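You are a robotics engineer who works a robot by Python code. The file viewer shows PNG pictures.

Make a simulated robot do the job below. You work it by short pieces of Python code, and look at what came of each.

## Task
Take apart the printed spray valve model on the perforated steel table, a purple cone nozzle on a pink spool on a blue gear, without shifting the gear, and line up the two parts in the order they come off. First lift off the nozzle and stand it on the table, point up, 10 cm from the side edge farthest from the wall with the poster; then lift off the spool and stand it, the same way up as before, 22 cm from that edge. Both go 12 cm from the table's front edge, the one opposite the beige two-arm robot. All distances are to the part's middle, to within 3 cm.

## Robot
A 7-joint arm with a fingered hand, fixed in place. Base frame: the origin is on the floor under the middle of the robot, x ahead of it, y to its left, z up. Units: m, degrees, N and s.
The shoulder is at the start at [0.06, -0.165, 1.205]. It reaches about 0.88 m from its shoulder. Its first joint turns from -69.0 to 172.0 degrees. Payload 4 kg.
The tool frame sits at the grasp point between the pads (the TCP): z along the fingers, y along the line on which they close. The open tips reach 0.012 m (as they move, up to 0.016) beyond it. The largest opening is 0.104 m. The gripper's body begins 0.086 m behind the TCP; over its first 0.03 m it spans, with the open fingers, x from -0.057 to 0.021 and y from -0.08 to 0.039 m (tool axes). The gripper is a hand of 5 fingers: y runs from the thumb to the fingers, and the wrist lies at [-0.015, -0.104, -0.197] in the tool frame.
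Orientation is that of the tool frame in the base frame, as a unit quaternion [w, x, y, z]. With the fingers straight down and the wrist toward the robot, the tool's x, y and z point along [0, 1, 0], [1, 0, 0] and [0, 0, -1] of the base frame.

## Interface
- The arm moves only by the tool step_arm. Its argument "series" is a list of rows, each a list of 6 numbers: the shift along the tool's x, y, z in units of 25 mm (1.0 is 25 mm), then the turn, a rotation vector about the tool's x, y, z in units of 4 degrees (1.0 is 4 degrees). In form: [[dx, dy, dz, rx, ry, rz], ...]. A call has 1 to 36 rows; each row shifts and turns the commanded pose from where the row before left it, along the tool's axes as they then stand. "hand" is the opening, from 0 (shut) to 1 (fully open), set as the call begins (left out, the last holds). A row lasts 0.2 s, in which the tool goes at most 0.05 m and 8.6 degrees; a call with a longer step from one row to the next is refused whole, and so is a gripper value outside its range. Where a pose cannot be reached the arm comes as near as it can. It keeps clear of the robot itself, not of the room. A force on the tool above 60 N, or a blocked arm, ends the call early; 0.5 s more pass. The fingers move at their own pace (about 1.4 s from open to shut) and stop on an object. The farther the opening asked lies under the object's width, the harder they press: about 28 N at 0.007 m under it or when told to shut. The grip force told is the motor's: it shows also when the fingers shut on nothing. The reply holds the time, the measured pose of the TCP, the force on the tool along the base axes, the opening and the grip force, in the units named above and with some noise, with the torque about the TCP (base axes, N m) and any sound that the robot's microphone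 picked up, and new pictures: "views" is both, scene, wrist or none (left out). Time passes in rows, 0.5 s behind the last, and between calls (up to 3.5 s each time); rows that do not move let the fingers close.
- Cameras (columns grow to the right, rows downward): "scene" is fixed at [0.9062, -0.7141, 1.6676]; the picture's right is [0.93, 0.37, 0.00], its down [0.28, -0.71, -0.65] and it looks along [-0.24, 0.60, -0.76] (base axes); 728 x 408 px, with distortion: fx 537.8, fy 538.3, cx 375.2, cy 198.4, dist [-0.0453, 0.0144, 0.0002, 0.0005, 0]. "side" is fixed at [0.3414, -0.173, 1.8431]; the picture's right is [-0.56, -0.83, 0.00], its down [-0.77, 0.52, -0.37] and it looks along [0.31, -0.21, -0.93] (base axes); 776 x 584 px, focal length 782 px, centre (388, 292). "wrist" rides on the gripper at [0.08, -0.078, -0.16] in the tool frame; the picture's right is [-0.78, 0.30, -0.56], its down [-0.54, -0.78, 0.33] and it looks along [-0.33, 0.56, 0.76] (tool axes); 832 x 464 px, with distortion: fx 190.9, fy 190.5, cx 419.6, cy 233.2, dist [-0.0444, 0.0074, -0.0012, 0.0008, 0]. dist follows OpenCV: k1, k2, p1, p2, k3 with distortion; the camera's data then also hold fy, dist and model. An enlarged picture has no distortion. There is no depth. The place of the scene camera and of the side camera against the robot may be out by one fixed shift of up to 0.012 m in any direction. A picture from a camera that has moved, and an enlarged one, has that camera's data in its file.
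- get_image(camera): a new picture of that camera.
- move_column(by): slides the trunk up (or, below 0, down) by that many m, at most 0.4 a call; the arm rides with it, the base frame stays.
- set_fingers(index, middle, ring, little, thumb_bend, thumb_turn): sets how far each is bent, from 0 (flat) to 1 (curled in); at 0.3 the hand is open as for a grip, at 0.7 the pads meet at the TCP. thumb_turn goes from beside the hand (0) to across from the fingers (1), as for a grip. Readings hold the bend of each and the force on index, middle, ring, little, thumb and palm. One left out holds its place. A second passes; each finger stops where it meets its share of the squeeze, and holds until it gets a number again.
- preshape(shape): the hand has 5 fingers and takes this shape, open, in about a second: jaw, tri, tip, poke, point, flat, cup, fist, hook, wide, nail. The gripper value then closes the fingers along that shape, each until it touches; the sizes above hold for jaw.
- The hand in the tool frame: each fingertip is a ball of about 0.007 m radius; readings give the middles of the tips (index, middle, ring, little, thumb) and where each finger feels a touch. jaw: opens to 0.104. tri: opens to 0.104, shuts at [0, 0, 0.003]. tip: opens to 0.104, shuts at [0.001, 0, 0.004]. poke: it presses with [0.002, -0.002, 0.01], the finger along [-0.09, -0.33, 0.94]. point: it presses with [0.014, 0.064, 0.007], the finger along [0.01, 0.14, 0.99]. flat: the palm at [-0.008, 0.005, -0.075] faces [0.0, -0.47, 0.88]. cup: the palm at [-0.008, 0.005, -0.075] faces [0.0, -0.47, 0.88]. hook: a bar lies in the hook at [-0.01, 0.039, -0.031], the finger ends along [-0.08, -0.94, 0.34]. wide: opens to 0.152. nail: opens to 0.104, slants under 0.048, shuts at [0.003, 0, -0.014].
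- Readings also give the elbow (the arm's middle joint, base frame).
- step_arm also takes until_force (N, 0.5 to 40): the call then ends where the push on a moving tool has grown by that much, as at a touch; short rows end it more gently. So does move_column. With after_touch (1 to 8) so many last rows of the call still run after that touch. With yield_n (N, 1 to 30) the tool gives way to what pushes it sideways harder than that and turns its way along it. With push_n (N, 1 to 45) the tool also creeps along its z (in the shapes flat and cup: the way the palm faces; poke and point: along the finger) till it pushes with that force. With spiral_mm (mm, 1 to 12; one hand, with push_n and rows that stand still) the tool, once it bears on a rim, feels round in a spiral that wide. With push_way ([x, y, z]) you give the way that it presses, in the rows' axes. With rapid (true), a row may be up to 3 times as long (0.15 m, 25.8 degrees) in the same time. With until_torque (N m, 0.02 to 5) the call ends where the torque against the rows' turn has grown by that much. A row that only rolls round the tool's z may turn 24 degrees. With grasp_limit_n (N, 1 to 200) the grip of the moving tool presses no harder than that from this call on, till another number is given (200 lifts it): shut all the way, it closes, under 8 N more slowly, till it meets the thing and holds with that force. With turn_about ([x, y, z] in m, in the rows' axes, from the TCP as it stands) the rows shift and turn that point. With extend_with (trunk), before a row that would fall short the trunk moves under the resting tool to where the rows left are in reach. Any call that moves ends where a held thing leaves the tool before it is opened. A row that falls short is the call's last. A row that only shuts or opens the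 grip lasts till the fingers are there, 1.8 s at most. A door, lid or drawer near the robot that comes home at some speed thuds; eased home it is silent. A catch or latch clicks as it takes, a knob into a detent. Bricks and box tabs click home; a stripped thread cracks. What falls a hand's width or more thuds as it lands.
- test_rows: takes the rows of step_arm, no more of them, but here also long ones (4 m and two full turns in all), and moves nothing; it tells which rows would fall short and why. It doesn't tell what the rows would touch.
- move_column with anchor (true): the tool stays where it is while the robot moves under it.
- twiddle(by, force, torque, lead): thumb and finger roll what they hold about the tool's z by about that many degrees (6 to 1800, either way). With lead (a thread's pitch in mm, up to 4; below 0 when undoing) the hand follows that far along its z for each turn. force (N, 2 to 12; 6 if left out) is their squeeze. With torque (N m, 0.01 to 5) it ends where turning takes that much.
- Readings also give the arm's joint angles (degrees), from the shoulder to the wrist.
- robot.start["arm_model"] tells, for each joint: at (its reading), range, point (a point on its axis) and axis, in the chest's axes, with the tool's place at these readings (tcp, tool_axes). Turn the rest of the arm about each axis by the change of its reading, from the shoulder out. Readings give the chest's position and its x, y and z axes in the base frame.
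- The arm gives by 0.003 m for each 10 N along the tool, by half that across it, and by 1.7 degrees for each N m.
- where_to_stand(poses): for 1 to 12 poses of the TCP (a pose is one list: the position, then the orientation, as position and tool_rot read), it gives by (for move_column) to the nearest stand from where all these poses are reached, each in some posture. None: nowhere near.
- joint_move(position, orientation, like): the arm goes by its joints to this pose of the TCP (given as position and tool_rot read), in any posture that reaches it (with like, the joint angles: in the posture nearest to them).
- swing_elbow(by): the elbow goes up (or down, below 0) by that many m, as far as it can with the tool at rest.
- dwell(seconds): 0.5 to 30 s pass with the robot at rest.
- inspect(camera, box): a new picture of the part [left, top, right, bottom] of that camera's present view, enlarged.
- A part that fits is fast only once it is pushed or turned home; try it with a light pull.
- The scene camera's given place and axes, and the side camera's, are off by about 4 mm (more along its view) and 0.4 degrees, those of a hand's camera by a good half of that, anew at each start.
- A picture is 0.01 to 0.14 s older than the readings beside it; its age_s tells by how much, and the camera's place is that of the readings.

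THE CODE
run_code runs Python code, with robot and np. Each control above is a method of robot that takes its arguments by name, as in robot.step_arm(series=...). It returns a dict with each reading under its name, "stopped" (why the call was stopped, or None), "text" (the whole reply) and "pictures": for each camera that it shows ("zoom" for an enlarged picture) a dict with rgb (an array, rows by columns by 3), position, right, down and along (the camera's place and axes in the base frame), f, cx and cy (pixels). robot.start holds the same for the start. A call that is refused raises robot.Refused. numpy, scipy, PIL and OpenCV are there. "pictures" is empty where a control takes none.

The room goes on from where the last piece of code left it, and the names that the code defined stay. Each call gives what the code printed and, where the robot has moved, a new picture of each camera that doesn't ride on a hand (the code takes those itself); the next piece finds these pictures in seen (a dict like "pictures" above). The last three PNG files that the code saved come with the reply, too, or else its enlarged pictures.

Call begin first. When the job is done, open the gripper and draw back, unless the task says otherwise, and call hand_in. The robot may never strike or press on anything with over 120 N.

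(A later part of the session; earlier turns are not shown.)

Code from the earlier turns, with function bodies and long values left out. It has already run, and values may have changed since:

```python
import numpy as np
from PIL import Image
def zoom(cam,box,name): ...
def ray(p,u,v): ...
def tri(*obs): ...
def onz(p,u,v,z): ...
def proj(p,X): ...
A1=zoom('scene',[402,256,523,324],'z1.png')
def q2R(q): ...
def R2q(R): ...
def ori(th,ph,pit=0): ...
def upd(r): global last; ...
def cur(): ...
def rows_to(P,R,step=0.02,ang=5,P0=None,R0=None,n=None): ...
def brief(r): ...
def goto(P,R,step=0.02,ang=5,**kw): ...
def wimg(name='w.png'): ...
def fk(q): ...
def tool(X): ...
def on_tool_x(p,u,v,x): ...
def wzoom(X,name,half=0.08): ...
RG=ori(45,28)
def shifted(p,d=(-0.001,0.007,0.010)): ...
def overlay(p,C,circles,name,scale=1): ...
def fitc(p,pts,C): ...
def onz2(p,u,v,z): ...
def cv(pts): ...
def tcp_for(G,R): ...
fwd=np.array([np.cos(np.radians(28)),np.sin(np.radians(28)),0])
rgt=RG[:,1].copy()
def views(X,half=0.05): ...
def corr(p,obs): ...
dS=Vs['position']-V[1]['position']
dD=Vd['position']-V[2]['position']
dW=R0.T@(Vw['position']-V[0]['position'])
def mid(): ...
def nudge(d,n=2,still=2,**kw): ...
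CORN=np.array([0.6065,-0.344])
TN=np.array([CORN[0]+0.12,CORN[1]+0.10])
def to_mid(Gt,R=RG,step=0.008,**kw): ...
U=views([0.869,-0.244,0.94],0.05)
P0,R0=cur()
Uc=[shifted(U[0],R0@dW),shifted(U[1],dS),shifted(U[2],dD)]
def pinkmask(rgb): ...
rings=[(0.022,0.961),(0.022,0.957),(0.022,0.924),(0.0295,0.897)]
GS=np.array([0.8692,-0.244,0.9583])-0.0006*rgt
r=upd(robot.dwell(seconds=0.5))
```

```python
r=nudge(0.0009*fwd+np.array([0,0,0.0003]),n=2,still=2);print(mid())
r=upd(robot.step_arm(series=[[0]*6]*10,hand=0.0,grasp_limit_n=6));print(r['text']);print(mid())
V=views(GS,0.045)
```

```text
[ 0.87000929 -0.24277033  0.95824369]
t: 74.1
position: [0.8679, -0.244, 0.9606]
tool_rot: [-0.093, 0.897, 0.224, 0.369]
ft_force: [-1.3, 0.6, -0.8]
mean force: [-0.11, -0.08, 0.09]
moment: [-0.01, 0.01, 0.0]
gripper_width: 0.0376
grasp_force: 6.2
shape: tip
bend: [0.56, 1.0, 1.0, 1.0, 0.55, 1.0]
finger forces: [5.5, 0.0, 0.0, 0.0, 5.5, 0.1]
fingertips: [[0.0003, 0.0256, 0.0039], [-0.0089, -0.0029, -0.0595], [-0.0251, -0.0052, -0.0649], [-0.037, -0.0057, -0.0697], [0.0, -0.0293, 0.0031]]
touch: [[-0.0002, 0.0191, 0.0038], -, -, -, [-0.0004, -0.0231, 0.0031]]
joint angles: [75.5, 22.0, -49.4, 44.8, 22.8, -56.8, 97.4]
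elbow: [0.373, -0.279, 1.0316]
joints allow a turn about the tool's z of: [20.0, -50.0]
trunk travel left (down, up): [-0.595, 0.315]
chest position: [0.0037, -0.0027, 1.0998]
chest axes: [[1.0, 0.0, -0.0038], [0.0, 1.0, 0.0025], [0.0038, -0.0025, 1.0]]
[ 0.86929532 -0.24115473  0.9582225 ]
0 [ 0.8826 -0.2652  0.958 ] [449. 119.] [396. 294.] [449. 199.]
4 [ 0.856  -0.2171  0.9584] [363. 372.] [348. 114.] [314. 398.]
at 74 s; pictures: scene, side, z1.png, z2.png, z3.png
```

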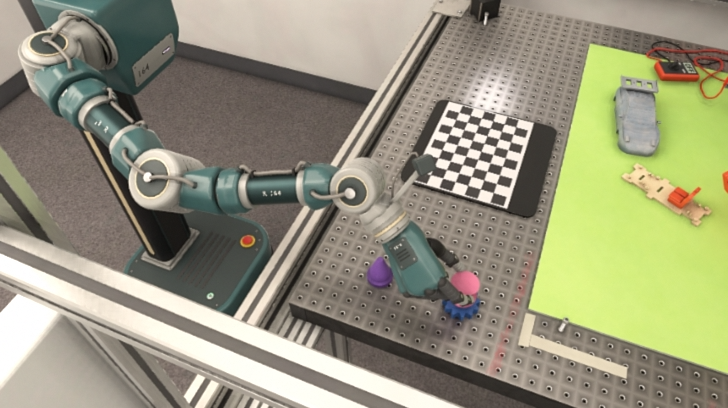

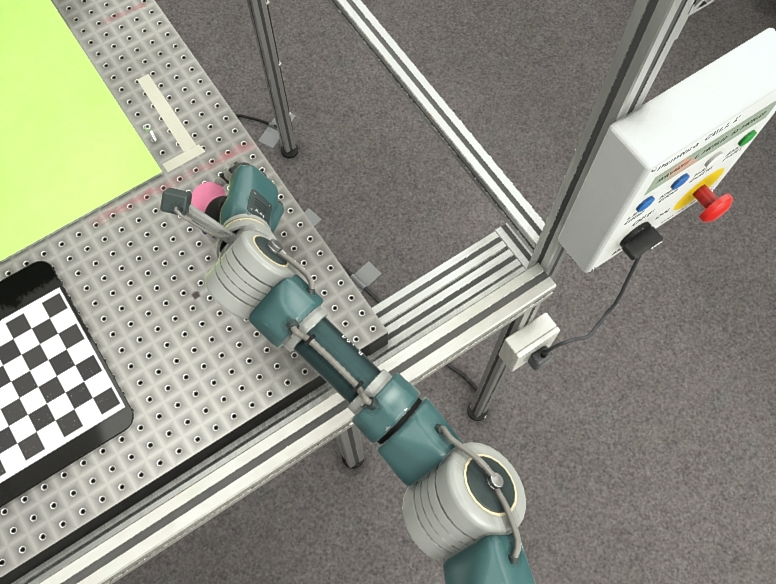

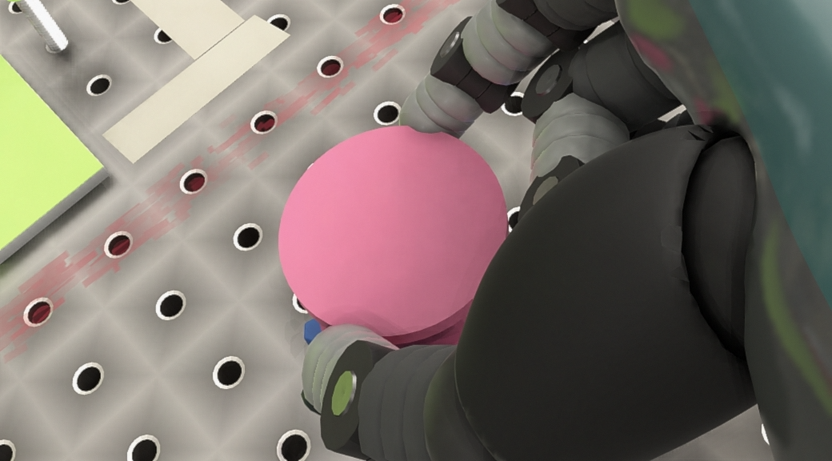

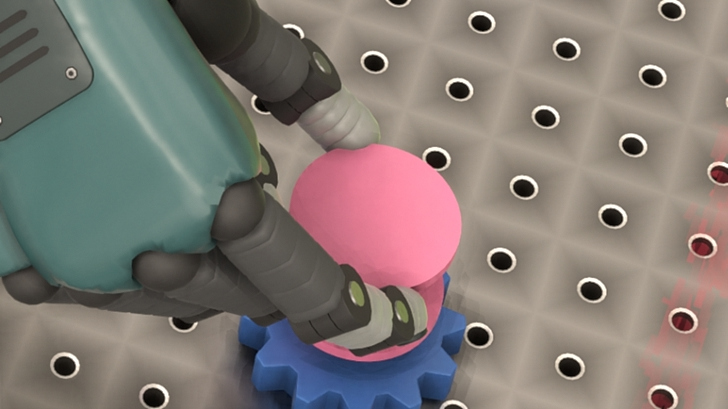

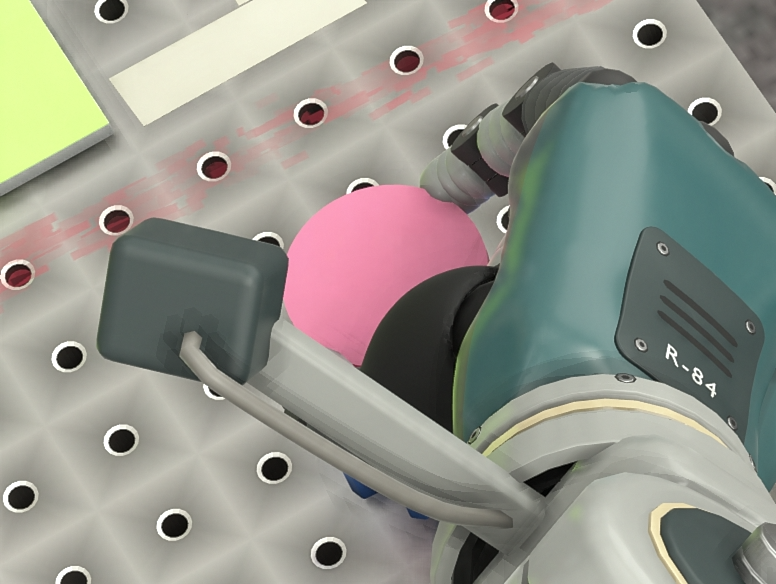

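```python
zS0=mid()[2]
r=nudge([0,0,0.015],n=10,still=3);brief(r);print(r.get('touch'),r['mean force'],mid())
V=views(GS,0.045)
```

```text
{'stopped': None, 'position': [0.8677, -0.2431, 0.9781], 'ft_force': [-0.8, 0.2, 0.2], 'gripper_width': 0.0376, 'grasp_force': 5.7, 'finger forces': [5.5, 0.0, 0.0, 0.1, 5.5, 0.1], 'joint angles': [76.7, 21.9, -48.9, 44.9, 23.2, -58.2, 96.4], 'elbow': [0.3785, -0.2778, 1.0385]}
[[0.0004, 0.0195, 0.0036], None, None, None, [0.0003, -0.0222, 0.0024]] [0.01, 0.17, -0.1] [ 0.86909532 -0.24025473  0.9757225 ]
0 [ 0.8824 -0.2643  0.9755] [433.  72.] [406. 255.] [430. 161.]
4 [ 0.8558 -0.2162  0.9759] [341. 345.] [356.  74.] [292. 363.]
at 77 s; pictures: scene, side, z1.png, z2.png, z3.png
```

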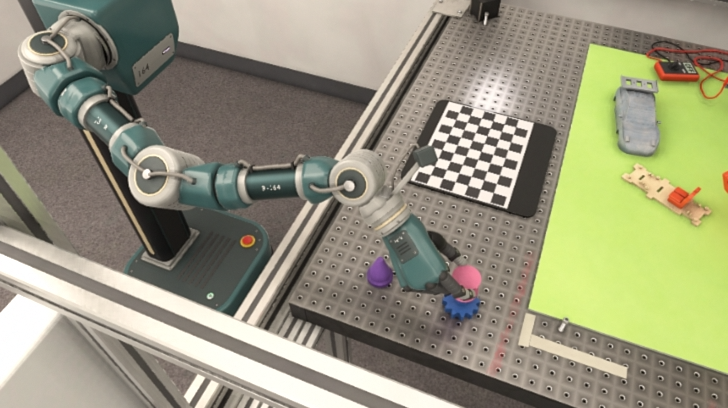

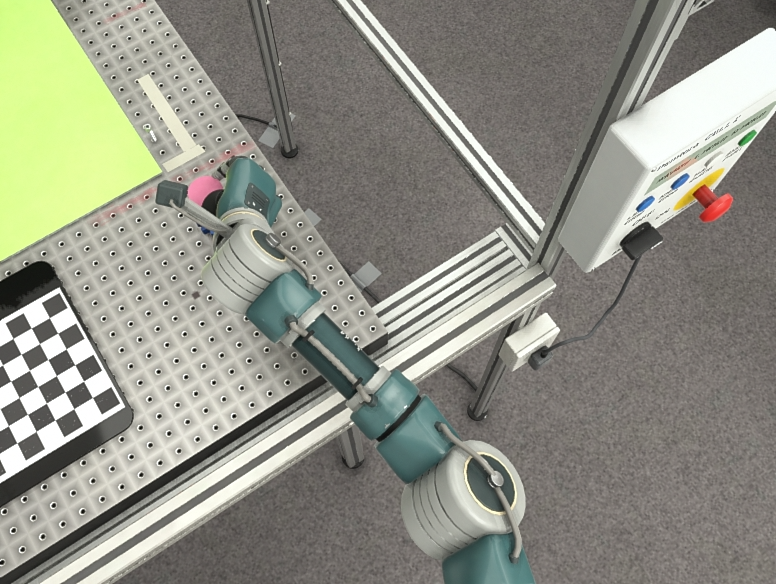

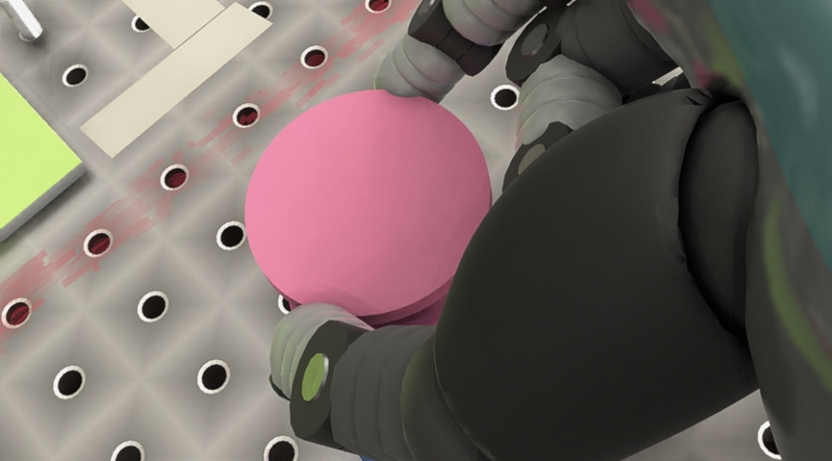

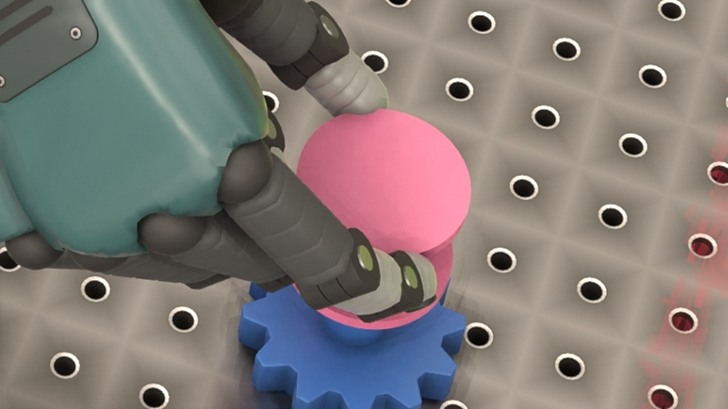

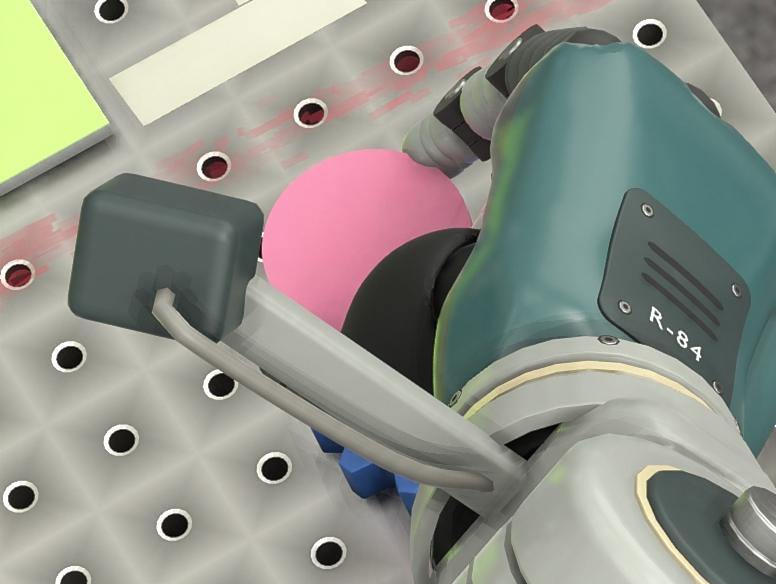

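```python
r=nudge([0,0,0.045],n=14,still=2);brief(r);print(mid())
TS=np.array([CORN[0]+0.12,CORN[1]+0.22])
print(robot.test_rows(series=rows_to([0.725,-0.126,1.02],RG,n=12)+rows_to([0.725,-0.126,0.93],RG,P0=np.array([0.725,-0.126,1.02]),R0=RG,n=6))['text'])
V=views(GS,0.055)
```

```text
{'stopped': None, 'position': [0.8672, -0.2434, 1.0208], 'ft_force': [0.0, -0.8, -0.3], 'gripper_width': 0.0376, 'grasp_force': 5.9, 'finger forces': [5.5, 0.0, 0.0, 0.0, 5.5, 0.0], 'joint angles': [81.4, 21.9, -50.0, 44.2, 26.1, -61.3, 94.5], 'elbow': [0.3777, -0.2759, 1.0626]}
[ 0.86859066 -0.24055398  1.01842066]
every row is in reach
fingertips at the last pose, as now bent (base frame): [[0.74, -0.147, 0.928], [0.682, -0.146, 0.966], [0.667, -0.151, 0.959], [0.656, -0.156, 0.954], [0.714, -0.1, 0.929]]
0 [ 0.8819 -0.2646  1.0182] [408.   1.] [427. 164.] [390.  58.]
4 [ 0.8553 -0.2165  1.0186] [319. 264.] [374. -20.] [245. 266.]
at 80 s; pictures: scene, side, z1.png, z2.png, z3.png
```

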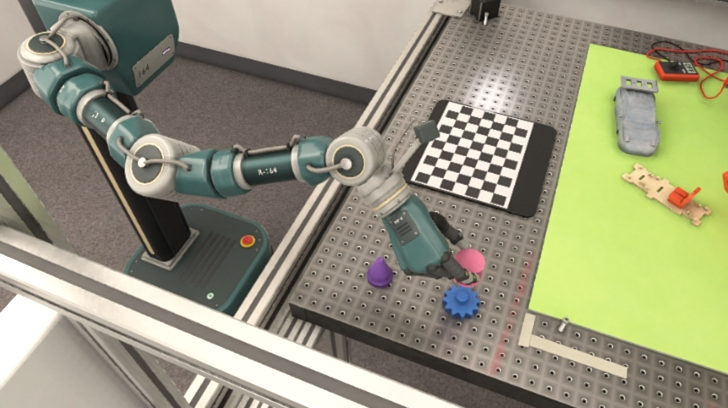

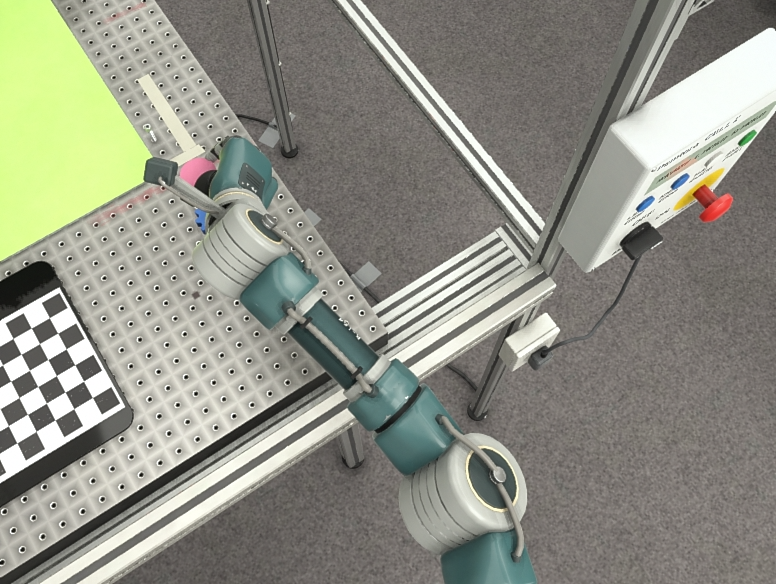

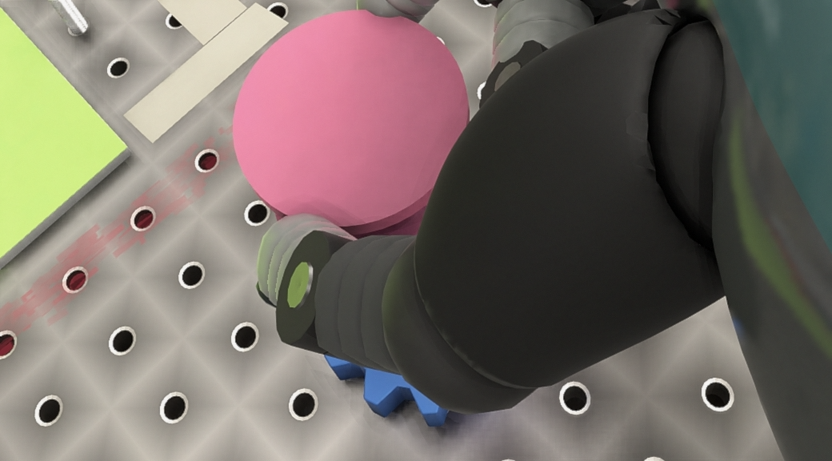

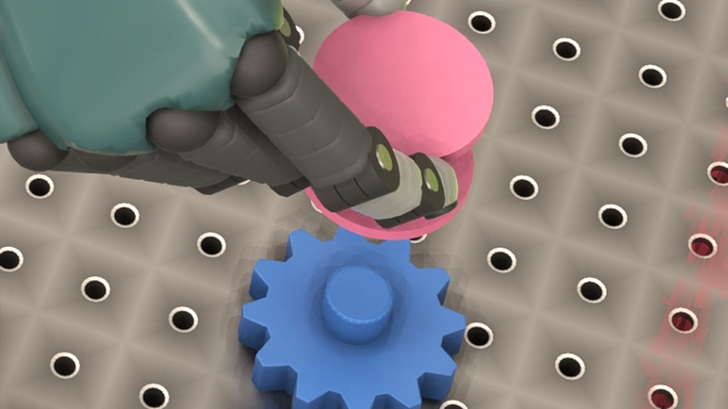

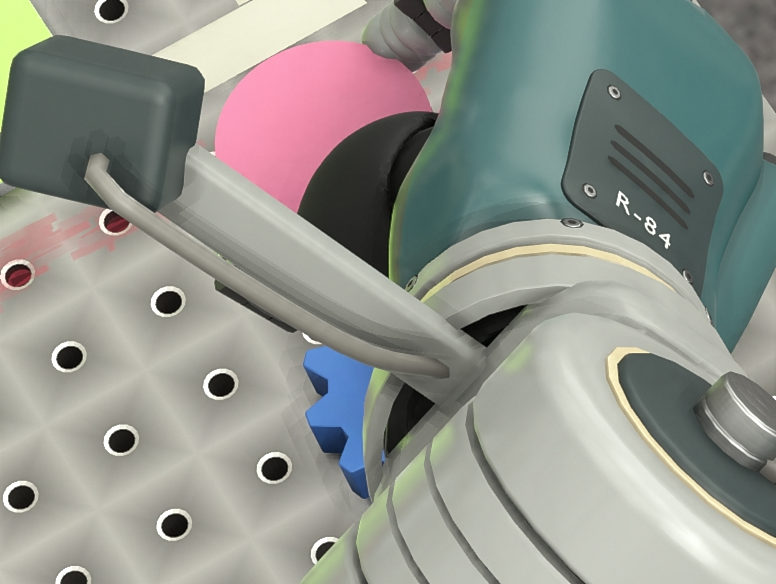

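```python
r=to_mid([TS[0],TS[1],1.018],step=0.008)
r=to_mid([TS[0],TS[1],0.953],step=0.006,until_force=3)
r=upd(robot.dwell(seconds=0.5));print(mid(),r['mean force'])
V=views(mid()-[0,0,0.015],0.05)
```

```text
{'stopped': None, 'position': [0.7248, -0.1279, 1.0209], 'ft_force': [0.3, -0.4, -0.1], 'gripper_width': 0.0381, 'grasp_force': 5.5, 'finger forces': [5.5, 0.1, 0.0, 0.0, 5.8, 0.0], 'joint angles': [70.3, 29.4, -51.7, 92.2, 20.1, -91.4, 116.0], 'elbow': [0.3493, -0.3184, 1.0078]}
err mm [-0.3 -1.1  0.5] deg 0.27
{'stopped': None, 'position': [0.7254, -0.1256, 0.9557], 'ft_force': [-1.0, -0.1, -0.3], 'gripper_width': 0.0382, 'grasp_force': 5.9, 'finger forces': [5.5, 0.0, 0.0, 0.1, 5.4, 0.1], 'joint angles': [63.9, 30.4, -54.0, 92.5, 16.0, -86.0, 119.8], 'elbow': [0.3362, -0.3212, 0.9772]}
err mm [-0.5  1.6 -0.3] deg 0.2
[ 0.72643384 -0.12163174  0.95318553] [0.38, -0.07, 0.07]
0 [ 0.7397 -0.1454  0.953 ] [442.  85.] [385. 248.] [446. 160.]
4 [ 0.7132 -0.0979  0.9534] [361. 328.] [355. 107.] [300. 387.]
at 89 s; pictures: scene, side, z1.png, z2.png, z3.png
```

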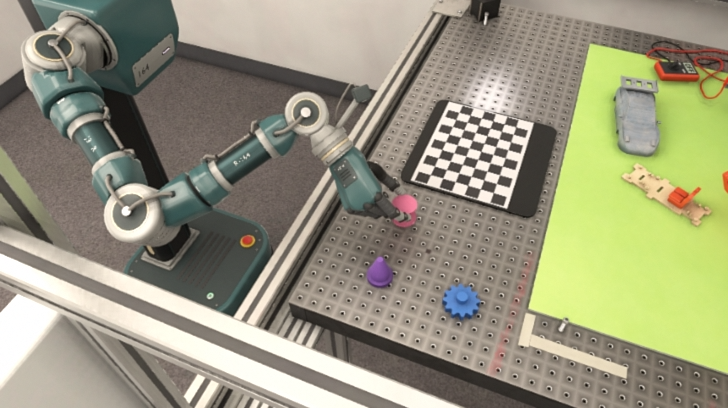

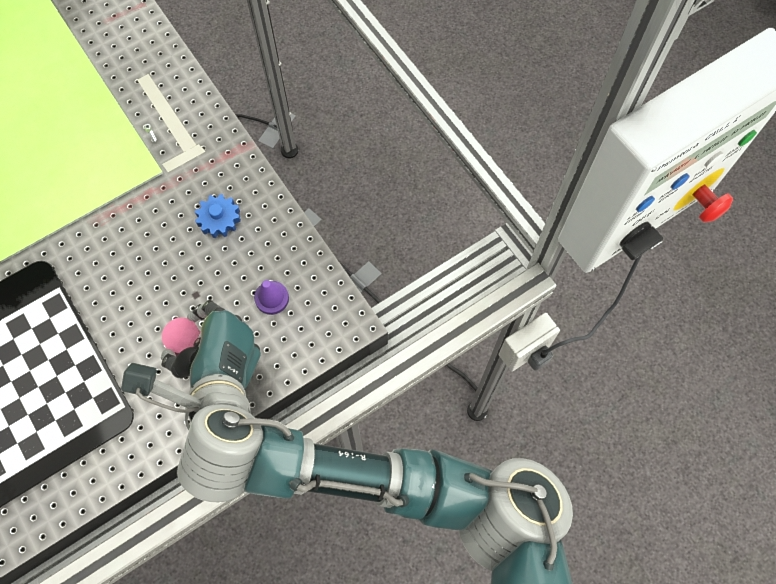

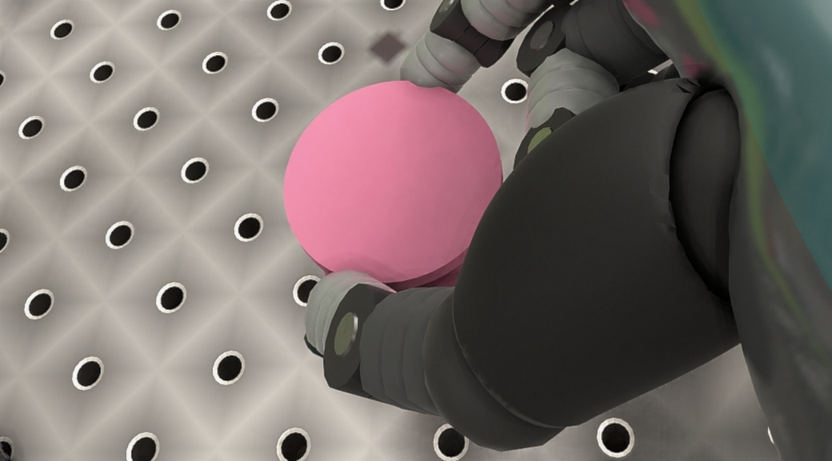

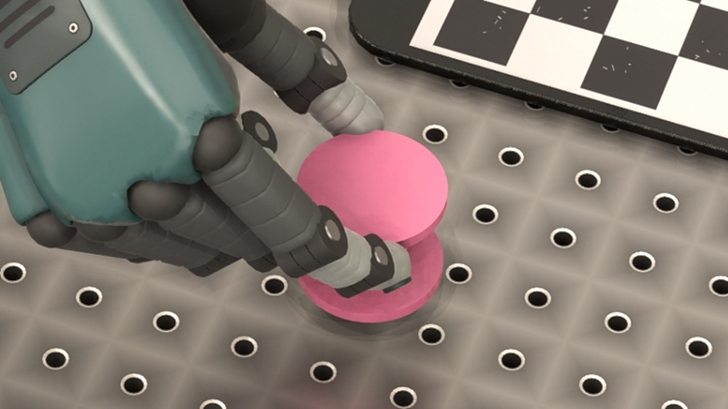

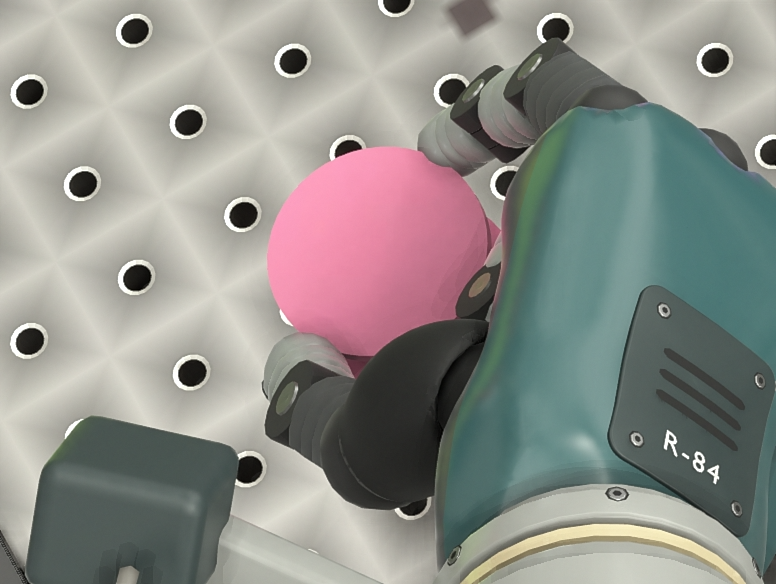

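```python
r=nudge([0,-0.001,-0.013],n=7,still=1,until_force=2.5);brief(r);print(mid())
if not r['stopped']:
    r=nudge([0,0,-0.012],n=20,still=0,until_force=2.0);brief(r);print(mid())
r=upd(robot.dwell(seconds=0.5));print(mid(),r['mean force'],r.get('touch'))
V=views(mid()-[0,0,0.015],0.05)
```

```text
{'stopped': None, 'position': [0.726, -0.1272, 0.9413], 'ft_force': [-0.2, -0.2, -0.1], 'gripper_width': 0.0381, 'grasp_force': 6.1, 'finger forces': [5.4, 0.0, 0.0, 0.0, 5.5, 0.0], 'joint angles': [62.5, 30.6, -54.2, 92.4, 15.1, -84.9, 120.4], 'elbow': [0.3311, -0.325, 0.9704]}
[ 0.72704745 -0.12313158  0.9386912 ]
{'stopped': "stopped in row 19: the force on the tool changed by as much as was asked; the commanded pose now lies on the row's line, as far along as the tool got", 'position': [0.7263, -0.127, 0.9342], 'ft_force': [-0.4, -0.2, 1.2], 'gripper_width': 0.0382, 'grasp_force': 5.9, 'finger forces': [5.4, 0.1, 0.0, 0.0, 5.7, 0.0], 'joint angles': [61.6, 30.4, -54.3, 92.2, 14.3, -84.3, 120.8], 'elbow': [0.3312, -0.3238, 0.9652]}
[ 0.72739091 -0.12279319  0.9321227 ]
[ 0.72749589 -0.12371398  0.93193289] [-0.02, 0.0, 0.92] [[0.0001, 0.0194, 0.0039], None, None, None, [0.0, -0.024, 0.0027]]
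0 [ 0.7402 -0.1475  0.9321] [446.  88.] [381. 244.] [447. 163.]
4 [ 0.7148 -0.1     0.9318] [365. 325.] [355. 106.] [304. 382.]
at 95 s; pictures: scene, side, z1.png, z2.png, z3.png
```

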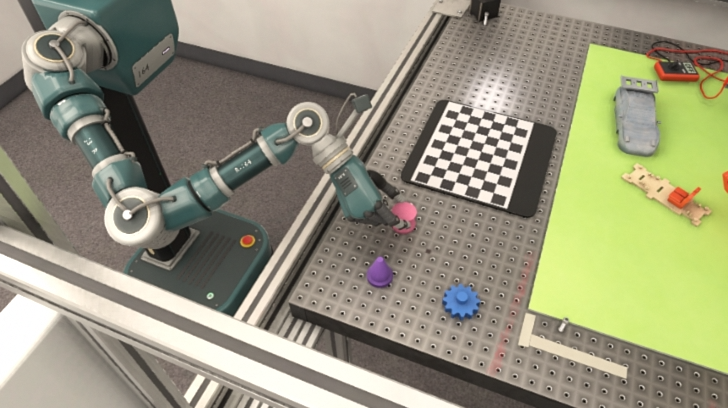

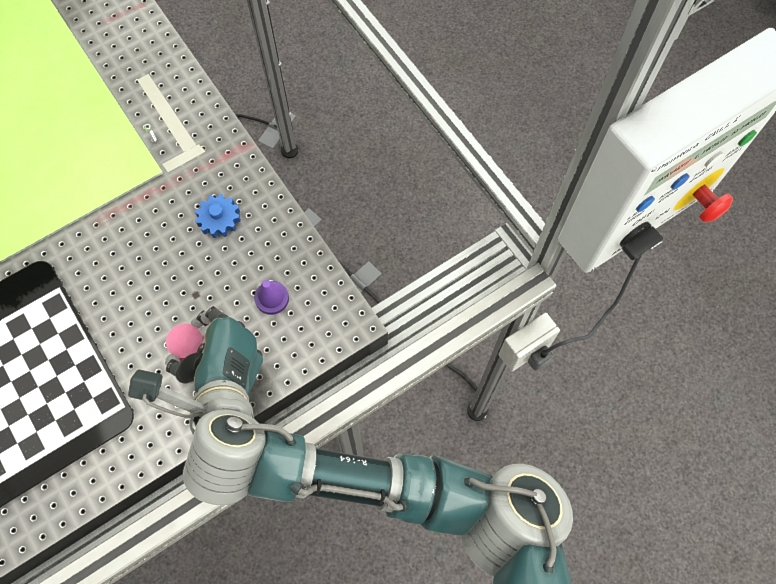

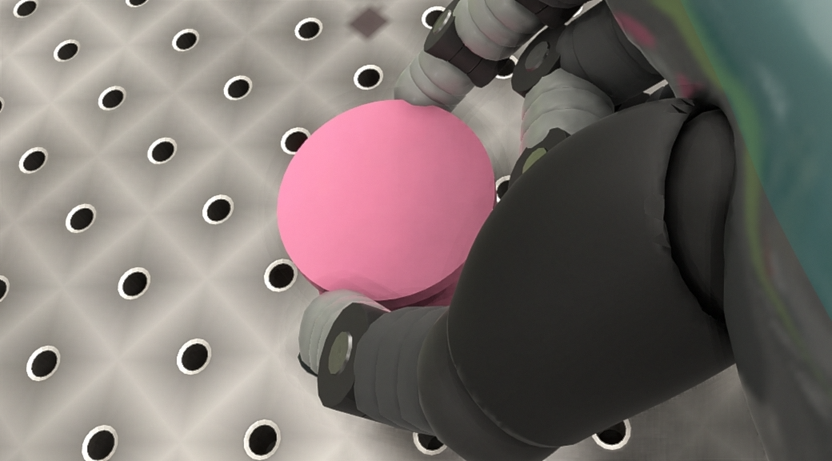

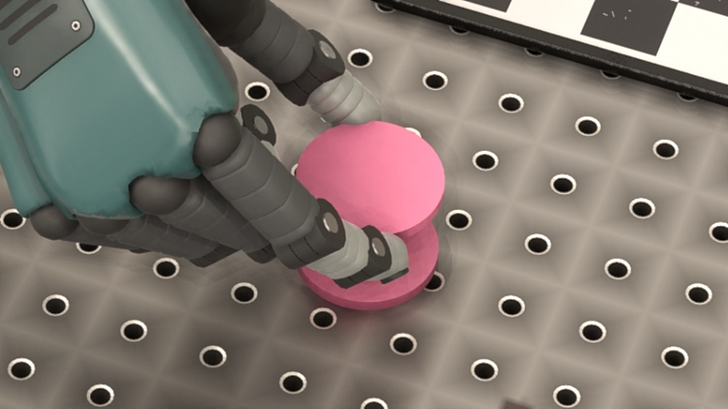

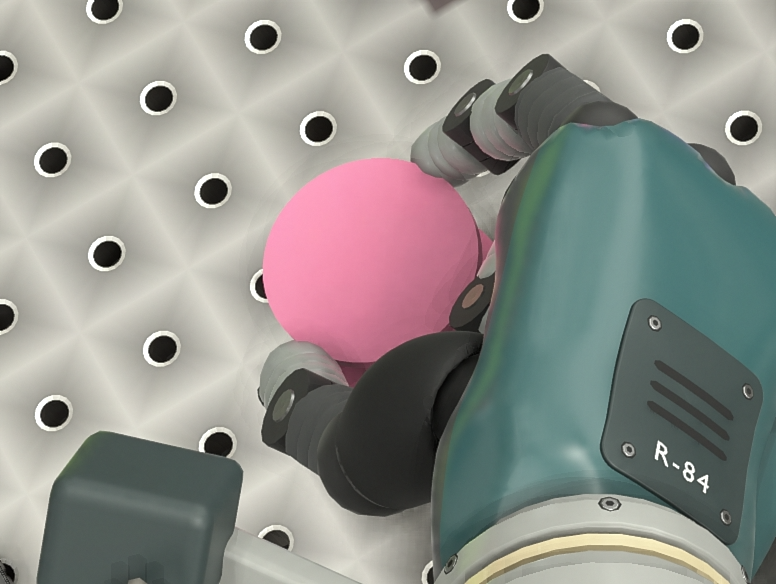

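```python
r=upd(robot.step_arm(series=[[0]*6]*5,hand=0.68));brief(r)
r=nudge(-0.005*fwd+np.array([0,0,0.03]),n=8,still=0);brief(r)
r=nudge(np.array([0,0,0.07]),n=7,still=0);brief(r)
P=[0.57,-0.16,1.10];R=ori(55,27)
t=robot.test_rows(series=rows_to(P,R));print(t['text'].split('\n')[0])
if 'every row' in t['text']: r=goto(P,R,step=0.012,ang=2,hand=1.0)
```

```text
{'stopped': None, 'position': [0.7264, -0.127, 0.9341], 'ft_force': [0.5, 0.1, 0.3], 'gripper_width': 0.0738, 'grasp_force': 0.1, 'finger forces': [0.0, 0.0, 0.1, 0.0, 0.1, 0.1], 'joint angles': [61.6, 30.4, -54.3, 92.2, 14.3, -84.3, 120.8], 'elbow': [0.3312, -0.3238, 0.9652]}
{'stopped': None, 'position': [0.7201, -0.1305, 0.9644], 'ft_force': [0.4, 0.7, 0.0], 'gripper_width': 0.0738, 'grasp_force': 0.1, 'finger forces': [0.0, 0.0, 0.0, 0.0, 0.0, 0.0], 'joint angles': [63.5, 30.9, -52.5, 94.0, 16.2, -87.3, 118.8], 'elbow': [0.3326, -0.3247, 0.977]}
{'stopped': None, 'position': [0.7217, -0.1293, 1.0345], 'ft_force': [0.9, 0.3, 0.4], 'gripper_width': 0.0738, 'grasp_force': 0.0, 'finger forces': [0.0, 0.0, 0.0, 0.0, 0.0, 0.1], 'joint angles': [70.5, 29.1, -49.9, 92.9, 20.2, -93.1, 114.4], 'elbow': [0.351, -0.316, 1.0108]}
every row is in reach
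{'stopped': None, 'position': [0.5707, -0.1594, 1.0998], 'ft_force': [-0.1, 0.0, 0.6], 'gripper_width': 0.0931, 'grasp_force': 0.0, 'finger forces': [0.0, 0.0, 0.0, 0.0, 0.0, 0.1], 'joint angles': [66.5, 42.8, -39.9, 127.6, 26.5, -109.7, 124.8], 'elbow': [0.306, -0.3883, 1.0079]}
err mm [ 0.7  0.6 -0.2] deg 0.38
at 106 s; pictures: scene, side
```

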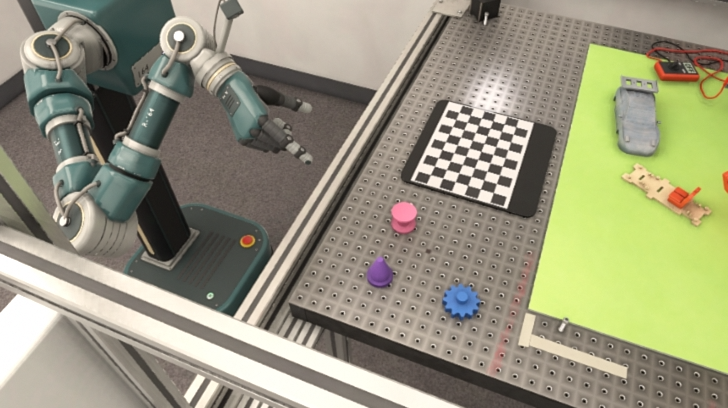

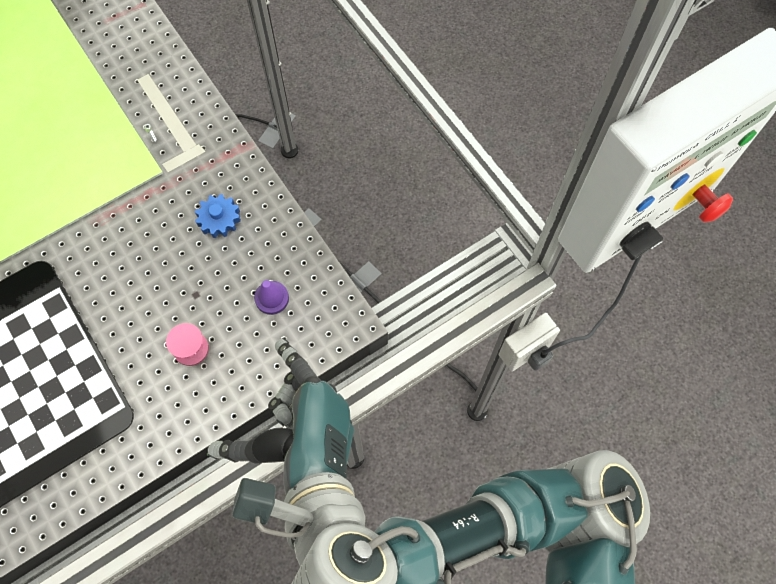

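```python
F1=zoom('scene',[275,185,505,325],'z1.png')
F2=zoom('side',[150,180,410,380],'z2.png')
G1=robot.inspect(camera='scene',box=[402,256,523,324])['pictures']['zoom']
Image.fromarray(np.vstack([A1['rgb'],G1['rgb']])).save('z3.png')
F1c,F2c=shifted(F1,dS),shifted(F2,dD)
for nm,X in (('nozzle tip',[TN[0],TN[1],0.949]),('spool top',[TS[0],TS[1],0.934]),('corner',[CORN[0],CORN[1],0.897])):
    print(nm,proj(F1c,X).round(),proj(F2c,X).round())
```

```text
nozzle tip [334. 217.] [350. 306.]
spool top [405.  79.] [110. 466.]
corner [ 71. 340.] [702. 443.]
at 109 s; pictures: z1.png, z2.png, z3.png
```

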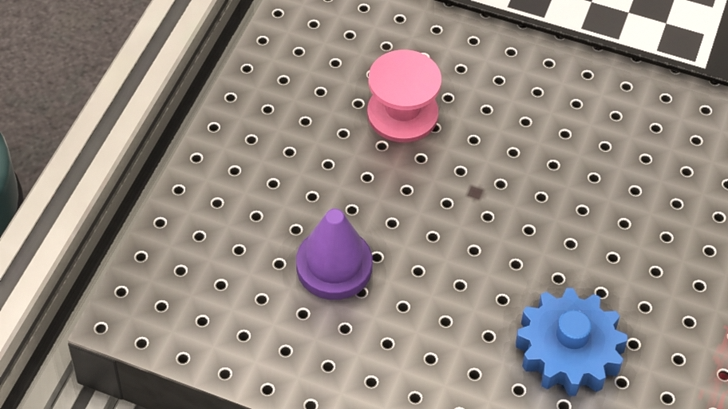

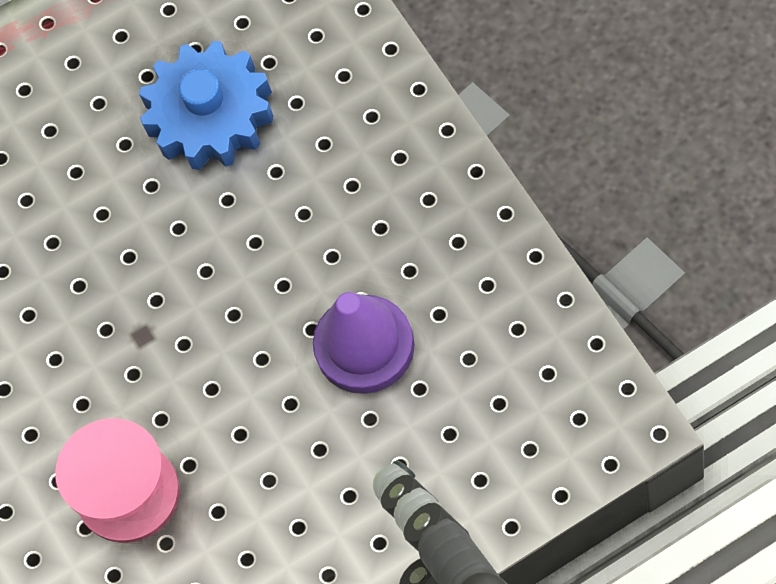

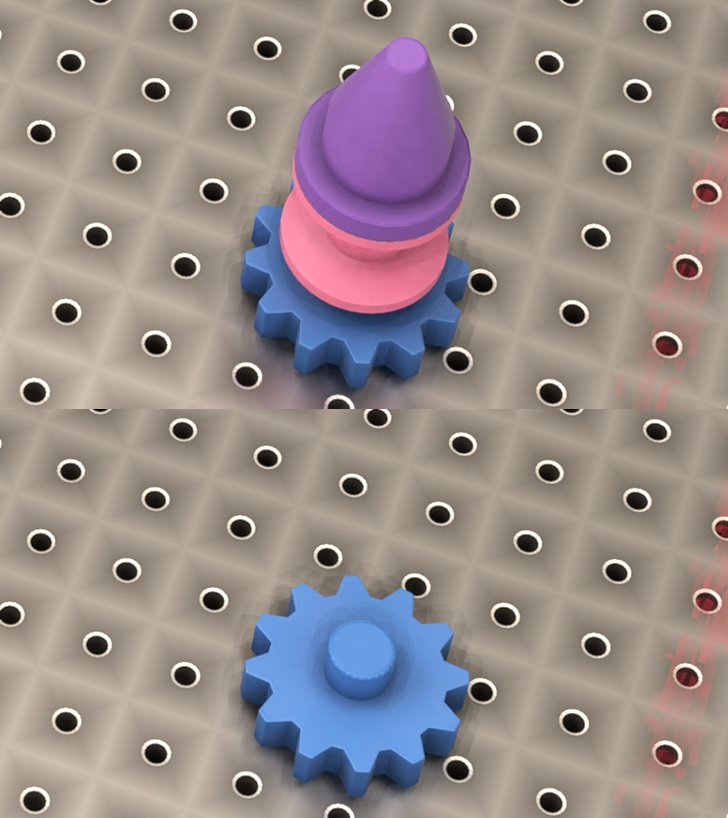

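```python
Cn=tri((F1c,69,343),(F2c,703,445))[0]
for nm,u1,u2 in (('nozzle',(335,216),(348,304)),('spool',(405,78),(108,468))):
    X=tri((F1c,*u1),(F2c,*u2))[0];print(nm,'from front %.3f, from side %.3f'%tuple((X-Cn)[:2]),'top z',X[2])
```

```text
nozzle from front 0.121, from side 0.101 top z 0.9503
spool from front 0.120, from side 0.222 top z 0.9341
at 109 s; pictures: none, as the robot has not moved
```

Request:
hand_in()

```text
Handed in.
```

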